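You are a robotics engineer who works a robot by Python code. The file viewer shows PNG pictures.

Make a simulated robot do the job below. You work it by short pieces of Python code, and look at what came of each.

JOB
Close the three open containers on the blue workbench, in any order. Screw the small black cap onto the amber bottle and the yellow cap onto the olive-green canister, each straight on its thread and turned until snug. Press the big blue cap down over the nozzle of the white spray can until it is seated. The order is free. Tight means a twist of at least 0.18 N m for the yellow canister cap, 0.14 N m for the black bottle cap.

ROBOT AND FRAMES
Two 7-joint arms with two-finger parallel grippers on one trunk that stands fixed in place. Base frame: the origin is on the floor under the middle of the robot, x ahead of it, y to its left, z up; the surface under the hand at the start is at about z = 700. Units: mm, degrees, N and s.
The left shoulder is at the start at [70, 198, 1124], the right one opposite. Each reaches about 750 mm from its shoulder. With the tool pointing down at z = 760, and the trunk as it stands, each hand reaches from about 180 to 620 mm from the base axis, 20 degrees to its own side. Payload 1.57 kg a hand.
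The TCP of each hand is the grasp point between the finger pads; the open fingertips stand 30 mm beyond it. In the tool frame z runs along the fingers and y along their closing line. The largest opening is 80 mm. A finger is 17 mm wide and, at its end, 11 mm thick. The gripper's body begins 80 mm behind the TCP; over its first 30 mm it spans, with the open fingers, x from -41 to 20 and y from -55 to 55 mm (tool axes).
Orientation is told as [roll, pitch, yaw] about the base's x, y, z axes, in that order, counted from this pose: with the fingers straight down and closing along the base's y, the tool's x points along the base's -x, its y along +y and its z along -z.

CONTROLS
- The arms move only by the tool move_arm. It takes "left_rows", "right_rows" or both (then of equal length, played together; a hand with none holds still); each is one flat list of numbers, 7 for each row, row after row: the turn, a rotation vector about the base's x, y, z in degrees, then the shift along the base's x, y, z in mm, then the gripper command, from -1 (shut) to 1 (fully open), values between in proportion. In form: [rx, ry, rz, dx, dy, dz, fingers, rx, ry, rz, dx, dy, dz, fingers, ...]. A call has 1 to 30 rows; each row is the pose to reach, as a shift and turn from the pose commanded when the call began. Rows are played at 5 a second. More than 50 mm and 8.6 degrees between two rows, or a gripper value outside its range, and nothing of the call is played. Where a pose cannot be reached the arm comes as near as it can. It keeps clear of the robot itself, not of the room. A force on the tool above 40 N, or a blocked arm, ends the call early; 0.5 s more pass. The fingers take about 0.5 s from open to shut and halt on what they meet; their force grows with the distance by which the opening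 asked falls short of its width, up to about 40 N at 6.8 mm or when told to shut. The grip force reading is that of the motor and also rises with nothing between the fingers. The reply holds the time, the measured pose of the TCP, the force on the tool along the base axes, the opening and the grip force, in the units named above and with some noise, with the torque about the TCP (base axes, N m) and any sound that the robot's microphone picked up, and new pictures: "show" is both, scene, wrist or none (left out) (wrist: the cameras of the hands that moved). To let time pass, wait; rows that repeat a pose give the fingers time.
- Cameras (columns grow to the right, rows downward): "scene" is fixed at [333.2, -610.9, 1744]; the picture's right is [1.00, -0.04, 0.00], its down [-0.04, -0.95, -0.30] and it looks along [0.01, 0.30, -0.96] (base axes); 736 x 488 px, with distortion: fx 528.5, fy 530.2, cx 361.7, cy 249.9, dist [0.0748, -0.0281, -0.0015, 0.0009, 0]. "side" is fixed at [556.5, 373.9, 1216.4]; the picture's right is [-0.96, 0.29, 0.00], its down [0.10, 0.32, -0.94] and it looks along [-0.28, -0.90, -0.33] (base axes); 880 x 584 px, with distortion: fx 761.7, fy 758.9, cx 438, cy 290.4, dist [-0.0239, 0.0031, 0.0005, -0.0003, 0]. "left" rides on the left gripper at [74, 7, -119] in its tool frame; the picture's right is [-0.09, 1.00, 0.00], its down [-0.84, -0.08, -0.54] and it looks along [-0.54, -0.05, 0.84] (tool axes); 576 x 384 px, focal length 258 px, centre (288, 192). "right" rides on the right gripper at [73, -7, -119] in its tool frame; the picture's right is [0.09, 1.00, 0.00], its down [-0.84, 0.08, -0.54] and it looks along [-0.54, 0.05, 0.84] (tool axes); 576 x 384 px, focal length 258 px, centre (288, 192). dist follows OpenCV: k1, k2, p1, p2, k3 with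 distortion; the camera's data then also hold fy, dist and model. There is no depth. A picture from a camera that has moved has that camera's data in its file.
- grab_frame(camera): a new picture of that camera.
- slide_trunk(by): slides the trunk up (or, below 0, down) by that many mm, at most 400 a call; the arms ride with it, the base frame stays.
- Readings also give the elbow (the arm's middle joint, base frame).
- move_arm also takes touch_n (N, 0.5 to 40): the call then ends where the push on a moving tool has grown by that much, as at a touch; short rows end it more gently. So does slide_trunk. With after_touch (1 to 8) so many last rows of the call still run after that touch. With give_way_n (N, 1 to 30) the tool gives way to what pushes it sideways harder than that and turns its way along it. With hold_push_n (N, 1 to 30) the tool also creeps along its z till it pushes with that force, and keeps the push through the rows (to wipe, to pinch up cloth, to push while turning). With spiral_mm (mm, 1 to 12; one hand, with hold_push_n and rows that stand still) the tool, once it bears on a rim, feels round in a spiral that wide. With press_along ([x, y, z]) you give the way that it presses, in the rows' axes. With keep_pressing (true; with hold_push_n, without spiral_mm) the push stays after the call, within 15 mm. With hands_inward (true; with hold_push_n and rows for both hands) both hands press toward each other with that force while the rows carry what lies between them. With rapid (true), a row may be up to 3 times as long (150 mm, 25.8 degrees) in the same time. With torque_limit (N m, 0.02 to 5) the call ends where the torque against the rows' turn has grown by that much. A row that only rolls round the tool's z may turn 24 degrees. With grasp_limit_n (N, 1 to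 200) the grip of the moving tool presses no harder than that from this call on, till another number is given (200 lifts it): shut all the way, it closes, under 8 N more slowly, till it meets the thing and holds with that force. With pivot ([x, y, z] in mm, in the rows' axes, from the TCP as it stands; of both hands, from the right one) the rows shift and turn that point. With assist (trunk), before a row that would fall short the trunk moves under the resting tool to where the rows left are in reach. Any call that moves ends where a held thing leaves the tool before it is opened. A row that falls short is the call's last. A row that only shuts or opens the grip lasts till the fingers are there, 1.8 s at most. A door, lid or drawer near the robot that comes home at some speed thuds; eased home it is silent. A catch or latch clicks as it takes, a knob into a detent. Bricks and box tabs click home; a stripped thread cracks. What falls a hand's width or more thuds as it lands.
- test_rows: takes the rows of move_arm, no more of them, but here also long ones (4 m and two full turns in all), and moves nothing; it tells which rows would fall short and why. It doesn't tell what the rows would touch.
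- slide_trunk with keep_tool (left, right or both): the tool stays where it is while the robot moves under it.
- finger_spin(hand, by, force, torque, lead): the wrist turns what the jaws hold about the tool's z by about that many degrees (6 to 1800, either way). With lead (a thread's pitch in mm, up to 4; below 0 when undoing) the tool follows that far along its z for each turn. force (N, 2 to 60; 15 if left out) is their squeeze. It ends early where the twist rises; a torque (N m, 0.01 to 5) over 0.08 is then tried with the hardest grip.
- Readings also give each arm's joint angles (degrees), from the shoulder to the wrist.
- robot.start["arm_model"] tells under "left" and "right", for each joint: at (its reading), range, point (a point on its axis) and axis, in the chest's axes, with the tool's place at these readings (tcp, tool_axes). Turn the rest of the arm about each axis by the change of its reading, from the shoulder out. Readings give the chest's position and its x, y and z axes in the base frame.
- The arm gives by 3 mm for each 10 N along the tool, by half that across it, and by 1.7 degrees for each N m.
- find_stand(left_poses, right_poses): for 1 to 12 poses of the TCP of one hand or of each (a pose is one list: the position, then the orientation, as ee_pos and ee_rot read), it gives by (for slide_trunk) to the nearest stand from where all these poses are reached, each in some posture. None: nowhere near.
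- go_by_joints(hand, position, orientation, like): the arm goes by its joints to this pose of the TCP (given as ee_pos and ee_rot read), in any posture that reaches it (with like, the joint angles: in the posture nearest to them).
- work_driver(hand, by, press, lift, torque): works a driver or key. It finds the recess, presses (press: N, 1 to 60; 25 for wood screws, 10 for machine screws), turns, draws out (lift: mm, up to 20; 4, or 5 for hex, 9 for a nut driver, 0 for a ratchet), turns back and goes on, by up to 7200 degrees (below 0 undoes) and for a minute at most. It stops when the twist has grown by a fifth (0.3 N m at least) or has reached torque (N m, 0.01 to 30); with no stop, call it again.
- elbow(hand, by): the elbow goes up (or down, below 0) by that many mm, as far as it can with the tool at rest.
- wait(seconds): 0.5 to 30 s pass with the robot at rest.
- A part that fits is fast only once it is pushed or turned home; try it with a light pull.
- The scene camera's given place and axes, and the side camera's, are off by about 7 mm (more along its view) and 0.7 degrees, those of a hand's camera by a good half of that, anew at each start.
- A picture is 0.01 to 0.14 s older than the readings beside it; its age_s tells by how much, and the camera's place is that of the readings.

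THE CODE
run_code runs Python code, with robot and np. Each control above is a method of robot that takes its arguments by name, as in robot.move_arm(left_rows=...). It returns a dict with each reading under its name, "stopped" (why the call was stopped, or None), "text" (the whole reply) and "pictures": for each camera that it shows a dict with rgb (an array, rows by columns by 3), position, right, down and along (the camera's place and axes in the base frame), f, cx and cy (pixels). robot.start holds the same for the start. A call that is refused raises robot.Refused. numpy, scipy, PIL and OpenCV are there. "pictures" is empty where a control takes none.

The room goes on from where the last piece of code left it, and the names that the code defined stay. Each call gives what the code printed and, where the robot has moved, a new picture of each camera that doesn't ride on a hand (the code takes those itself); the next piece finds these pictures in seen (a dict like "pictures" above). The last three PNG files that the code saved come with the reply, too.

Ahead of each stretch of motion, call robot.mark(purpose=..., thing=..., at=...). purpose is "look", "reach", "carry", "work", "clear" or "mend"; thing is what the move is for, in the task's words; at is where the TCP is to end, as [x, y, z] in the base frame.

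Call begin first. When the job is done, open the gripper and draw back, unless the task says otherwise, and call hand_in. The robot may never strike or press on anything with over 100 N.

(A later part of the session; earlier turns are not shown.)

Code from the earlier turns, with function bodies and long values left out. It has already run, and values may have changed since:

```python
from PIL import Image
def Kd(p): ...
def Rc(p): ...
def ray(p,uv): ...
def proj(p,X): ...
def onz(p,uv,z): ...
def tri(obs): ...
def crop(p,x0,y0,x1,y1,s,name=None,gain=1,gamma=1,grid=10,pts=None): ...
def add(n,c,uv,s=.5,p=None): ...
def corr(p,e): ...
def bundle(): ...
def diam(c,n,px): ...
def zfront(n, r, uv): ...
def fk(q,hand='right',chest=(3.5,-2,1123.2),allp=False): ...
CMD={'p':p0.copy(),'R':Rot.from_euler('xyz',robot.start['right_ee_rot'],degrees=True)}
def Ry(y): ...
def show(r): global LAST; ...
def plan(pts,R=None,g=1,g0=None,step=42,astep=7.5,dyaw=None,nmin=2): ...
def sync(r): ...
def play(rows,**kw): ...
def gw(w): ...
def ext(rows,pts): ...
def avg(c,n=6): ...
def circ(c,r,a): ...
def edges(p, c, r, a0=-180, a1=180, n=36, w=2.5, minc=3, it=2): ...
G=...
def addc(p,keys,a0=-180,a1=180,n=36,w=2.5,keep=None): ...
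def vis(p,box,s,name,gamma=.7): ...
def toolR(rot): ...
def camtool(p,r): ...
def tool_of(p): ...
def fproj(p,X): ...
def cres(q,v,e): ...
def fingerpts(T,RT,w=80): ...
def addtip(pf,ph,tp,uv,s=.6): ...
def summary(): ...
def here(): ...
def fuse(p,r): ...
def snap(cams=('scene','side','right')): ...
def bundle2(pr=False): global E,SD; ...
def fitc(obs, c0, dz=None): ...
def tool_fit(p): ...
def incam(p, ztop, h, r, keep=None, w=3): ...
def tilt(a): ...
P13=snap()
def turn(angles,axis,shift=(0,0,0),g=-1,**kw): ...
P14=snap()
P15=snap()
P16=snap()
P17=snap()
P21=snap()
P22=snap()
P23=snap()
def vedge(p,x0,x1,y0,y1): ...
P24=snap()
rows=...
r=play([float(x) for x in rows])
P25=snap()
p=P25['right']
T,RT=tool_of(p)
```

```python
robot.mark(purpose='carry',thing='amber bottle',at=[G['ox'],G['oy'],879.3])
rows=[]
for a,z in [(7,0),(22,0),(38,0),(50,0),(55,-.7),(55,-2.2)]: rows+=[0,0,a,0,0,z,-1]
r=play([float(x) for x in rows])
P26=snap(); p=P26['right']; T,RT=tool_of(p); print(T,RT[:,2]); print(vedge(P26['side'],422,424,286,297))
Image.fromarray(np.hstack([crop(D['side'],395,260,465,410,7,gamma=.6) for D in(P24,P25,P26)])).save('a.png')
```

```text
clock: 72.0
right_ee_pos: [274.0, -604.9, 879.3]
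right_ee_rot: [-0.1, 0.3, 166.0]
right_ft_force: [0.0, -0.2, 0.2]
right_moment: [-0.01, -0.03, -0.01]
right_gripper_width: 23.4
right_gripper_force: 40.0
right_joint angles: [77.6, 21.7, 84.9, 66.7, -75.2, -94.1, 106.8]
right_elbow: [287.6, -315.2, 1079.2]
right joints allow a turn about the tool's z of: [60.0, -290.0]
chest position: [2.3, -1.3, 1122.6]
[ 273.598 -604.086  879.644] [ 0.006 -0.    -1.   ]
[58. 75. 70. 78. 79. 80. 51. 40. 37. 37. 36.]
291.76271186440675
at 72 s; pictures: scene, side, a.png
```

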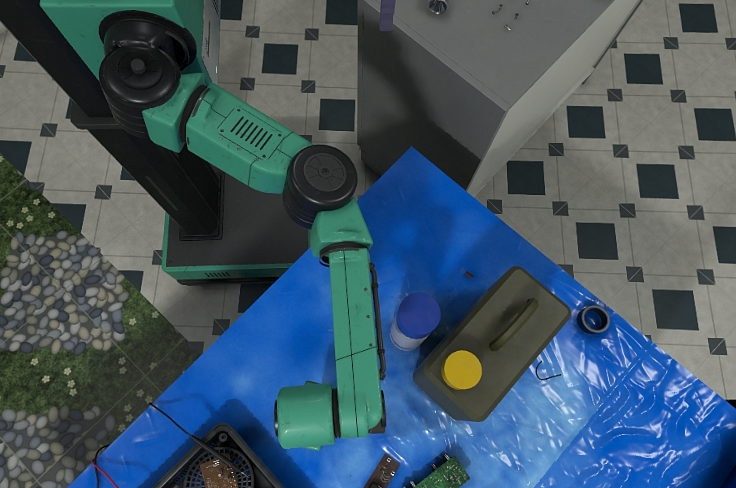

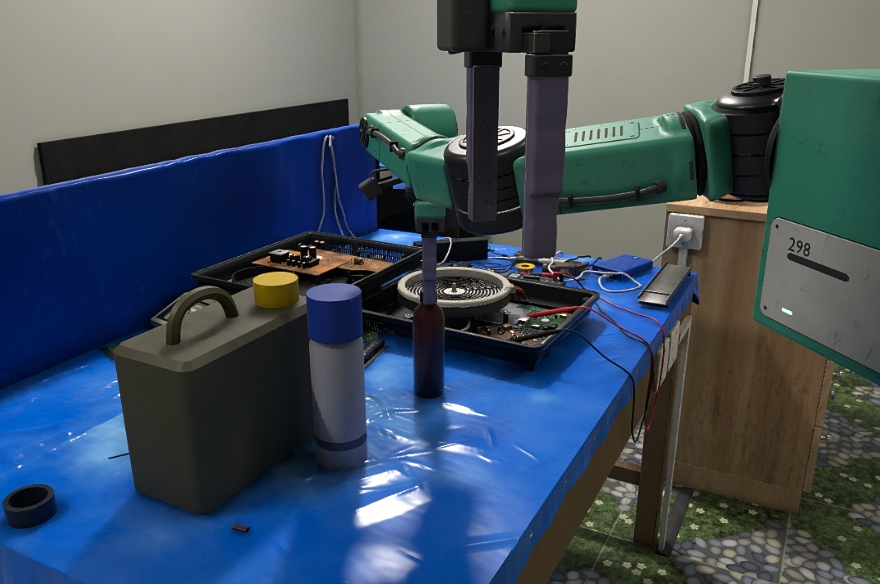

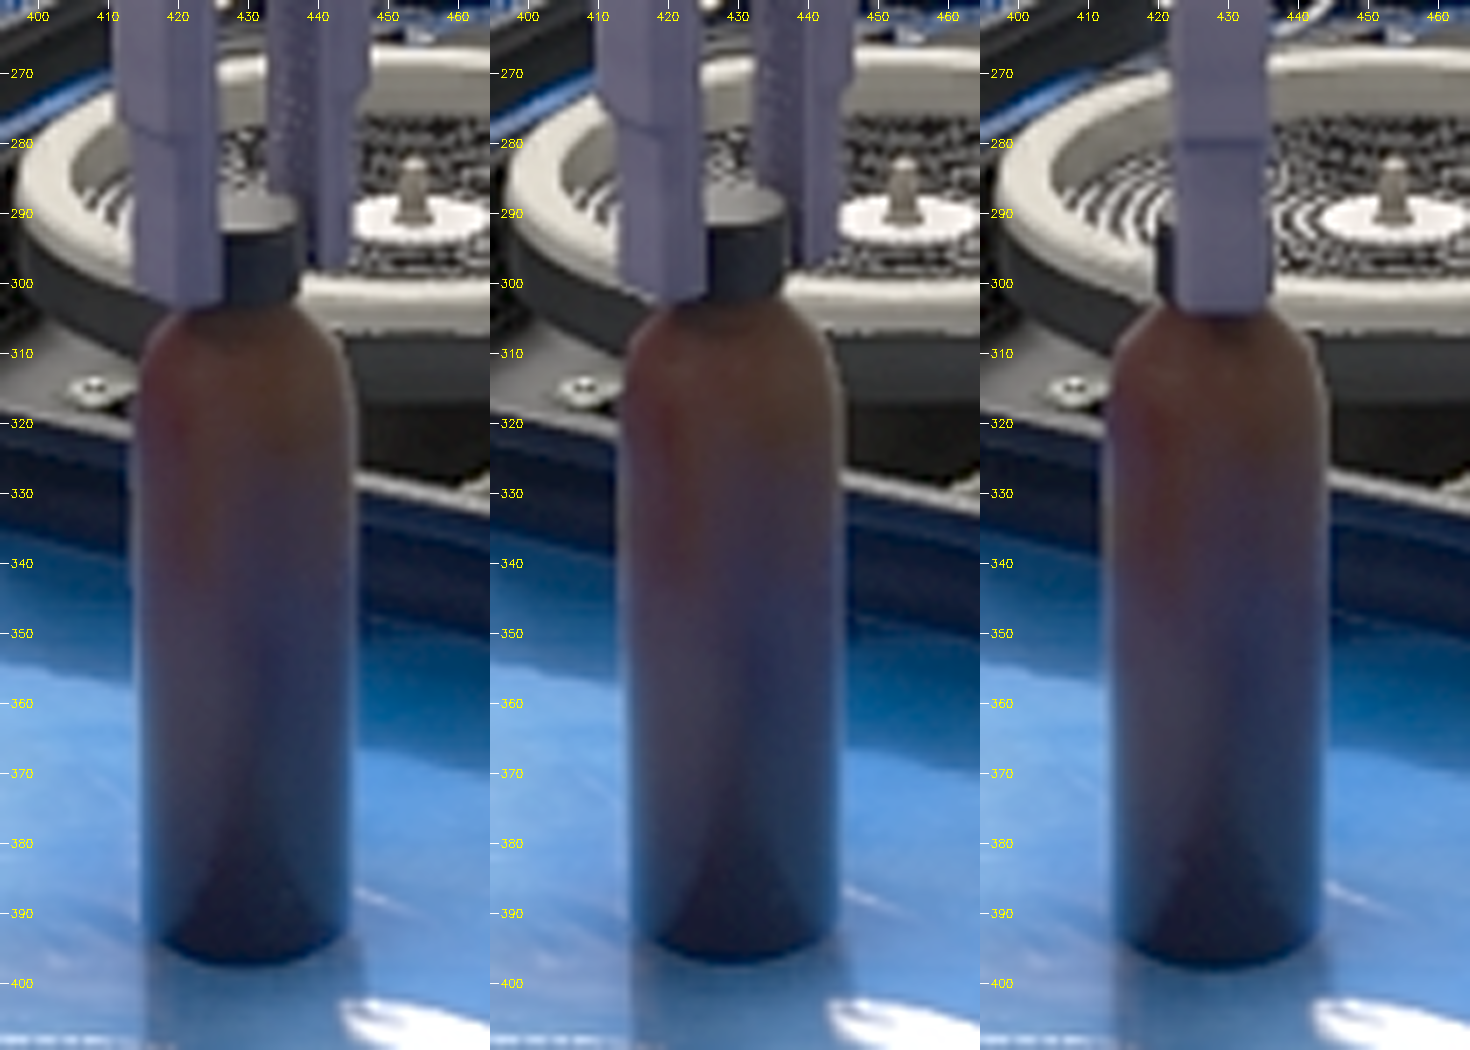

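```python
CMD['p']=T; tgt=[235,-545,990]
rows=[0,0,0,0,0,0,gw(50)]+plan([[T[0],T[1],925],tgt],None,1,g0=gw(50),step=32)
t=robot.test_rows(right_rows=rows)['text']; print(t)
if 'every row' in t:
    robot.mark(purpose='clear',thing='small black cap',at=tgt)
    r=play(rows)
    P27=snap(); print(vedge(P27['side'],426,430,286,297),vedge(P27['side'],271,277,278,290))
    crop(P27['side'],230,255,470,410,6,'a.png',gamma=.7); crop(P27['right'],0,0,576,384,2,'b.png',gamma=.7,grid=0)
```

```text
every row is in reach
clock: 74.2
right_ee_pos: [235.6, -546.2, 989.5]
right_ee_rot: [0.1, 0.1, 166.0]
right_ft_force: [-0.6, -0.5, -0.4]
right_moment: [0.02, -0.02, 0.01]
right_gripper_width: 78.9
right_gripper_force: 0.0
right_joint angles: [93.6, 11.0, 78.2, 88.1, -93.0, -101.1, 94.3]
right_elbow: [308.7, -274.9, 1143.9]
right joints allow a turn about the tool's z of: [70.0, -270.0]
chest position: [2.4, -1.4, 1123.1]
[ 70. 102. 112. 110. 110. 112. 120.  46.  14.  17.  18.]
[157. 157. 156. 156. 156. 157. 163. 129.  56.  52.  55.  55.]
292.80210772833726 285.234375
at 74 s; pictures: scene, side, a.png, b.png
```

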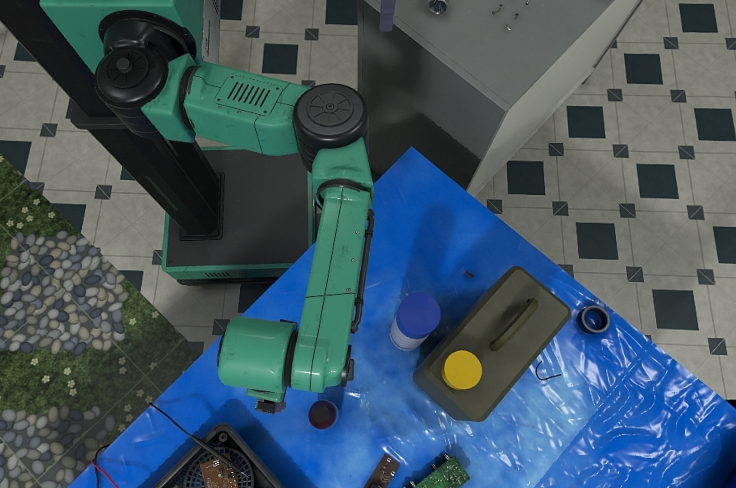

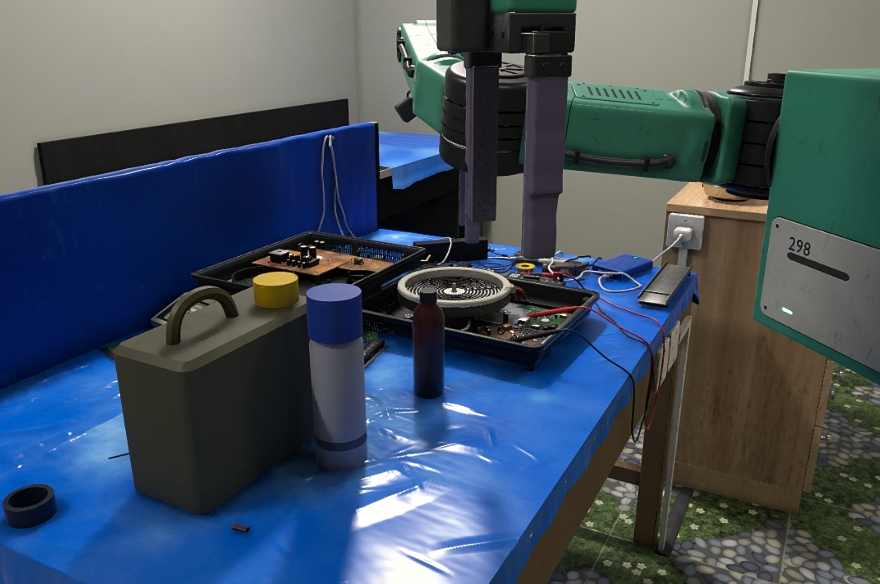

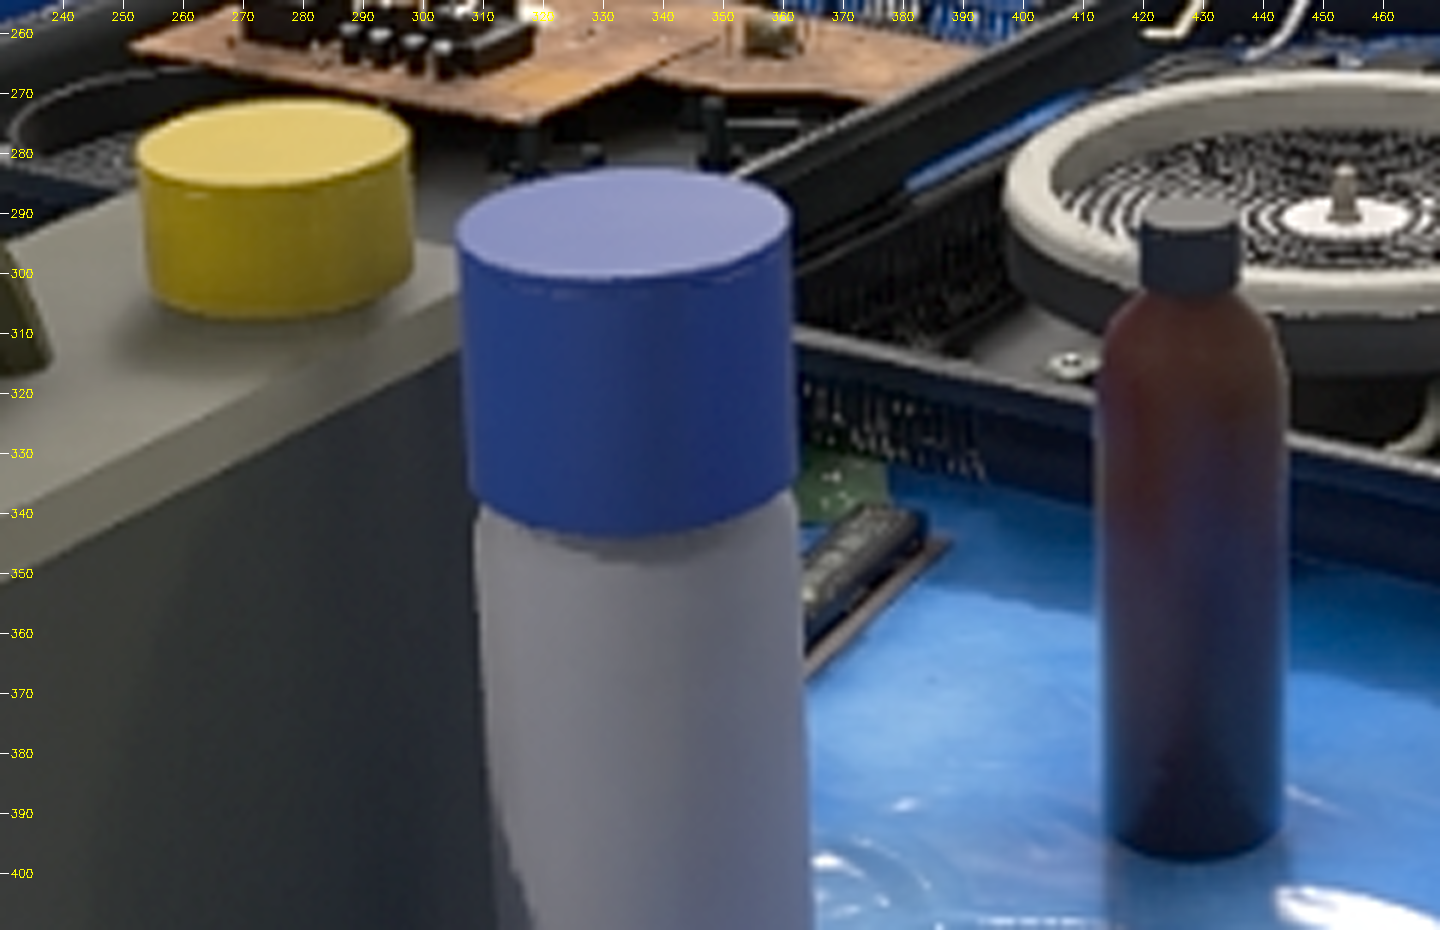

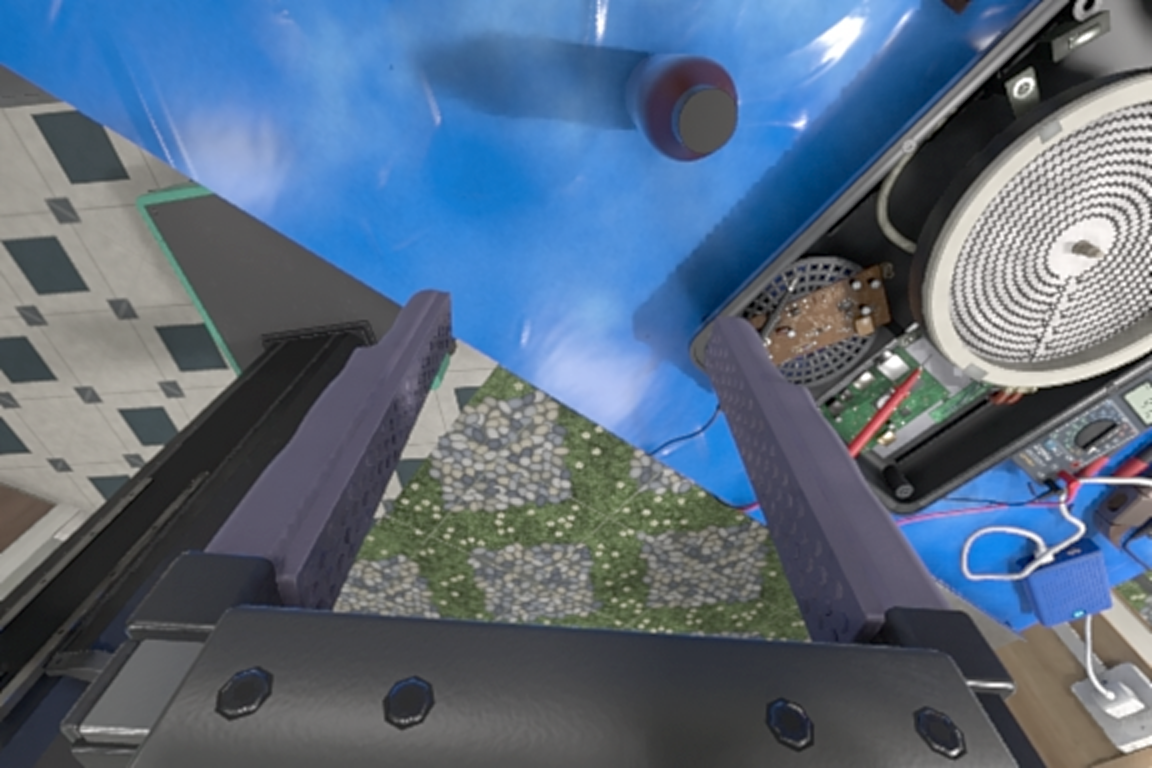

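Request:
hand_in()

```text
Handed in.
```

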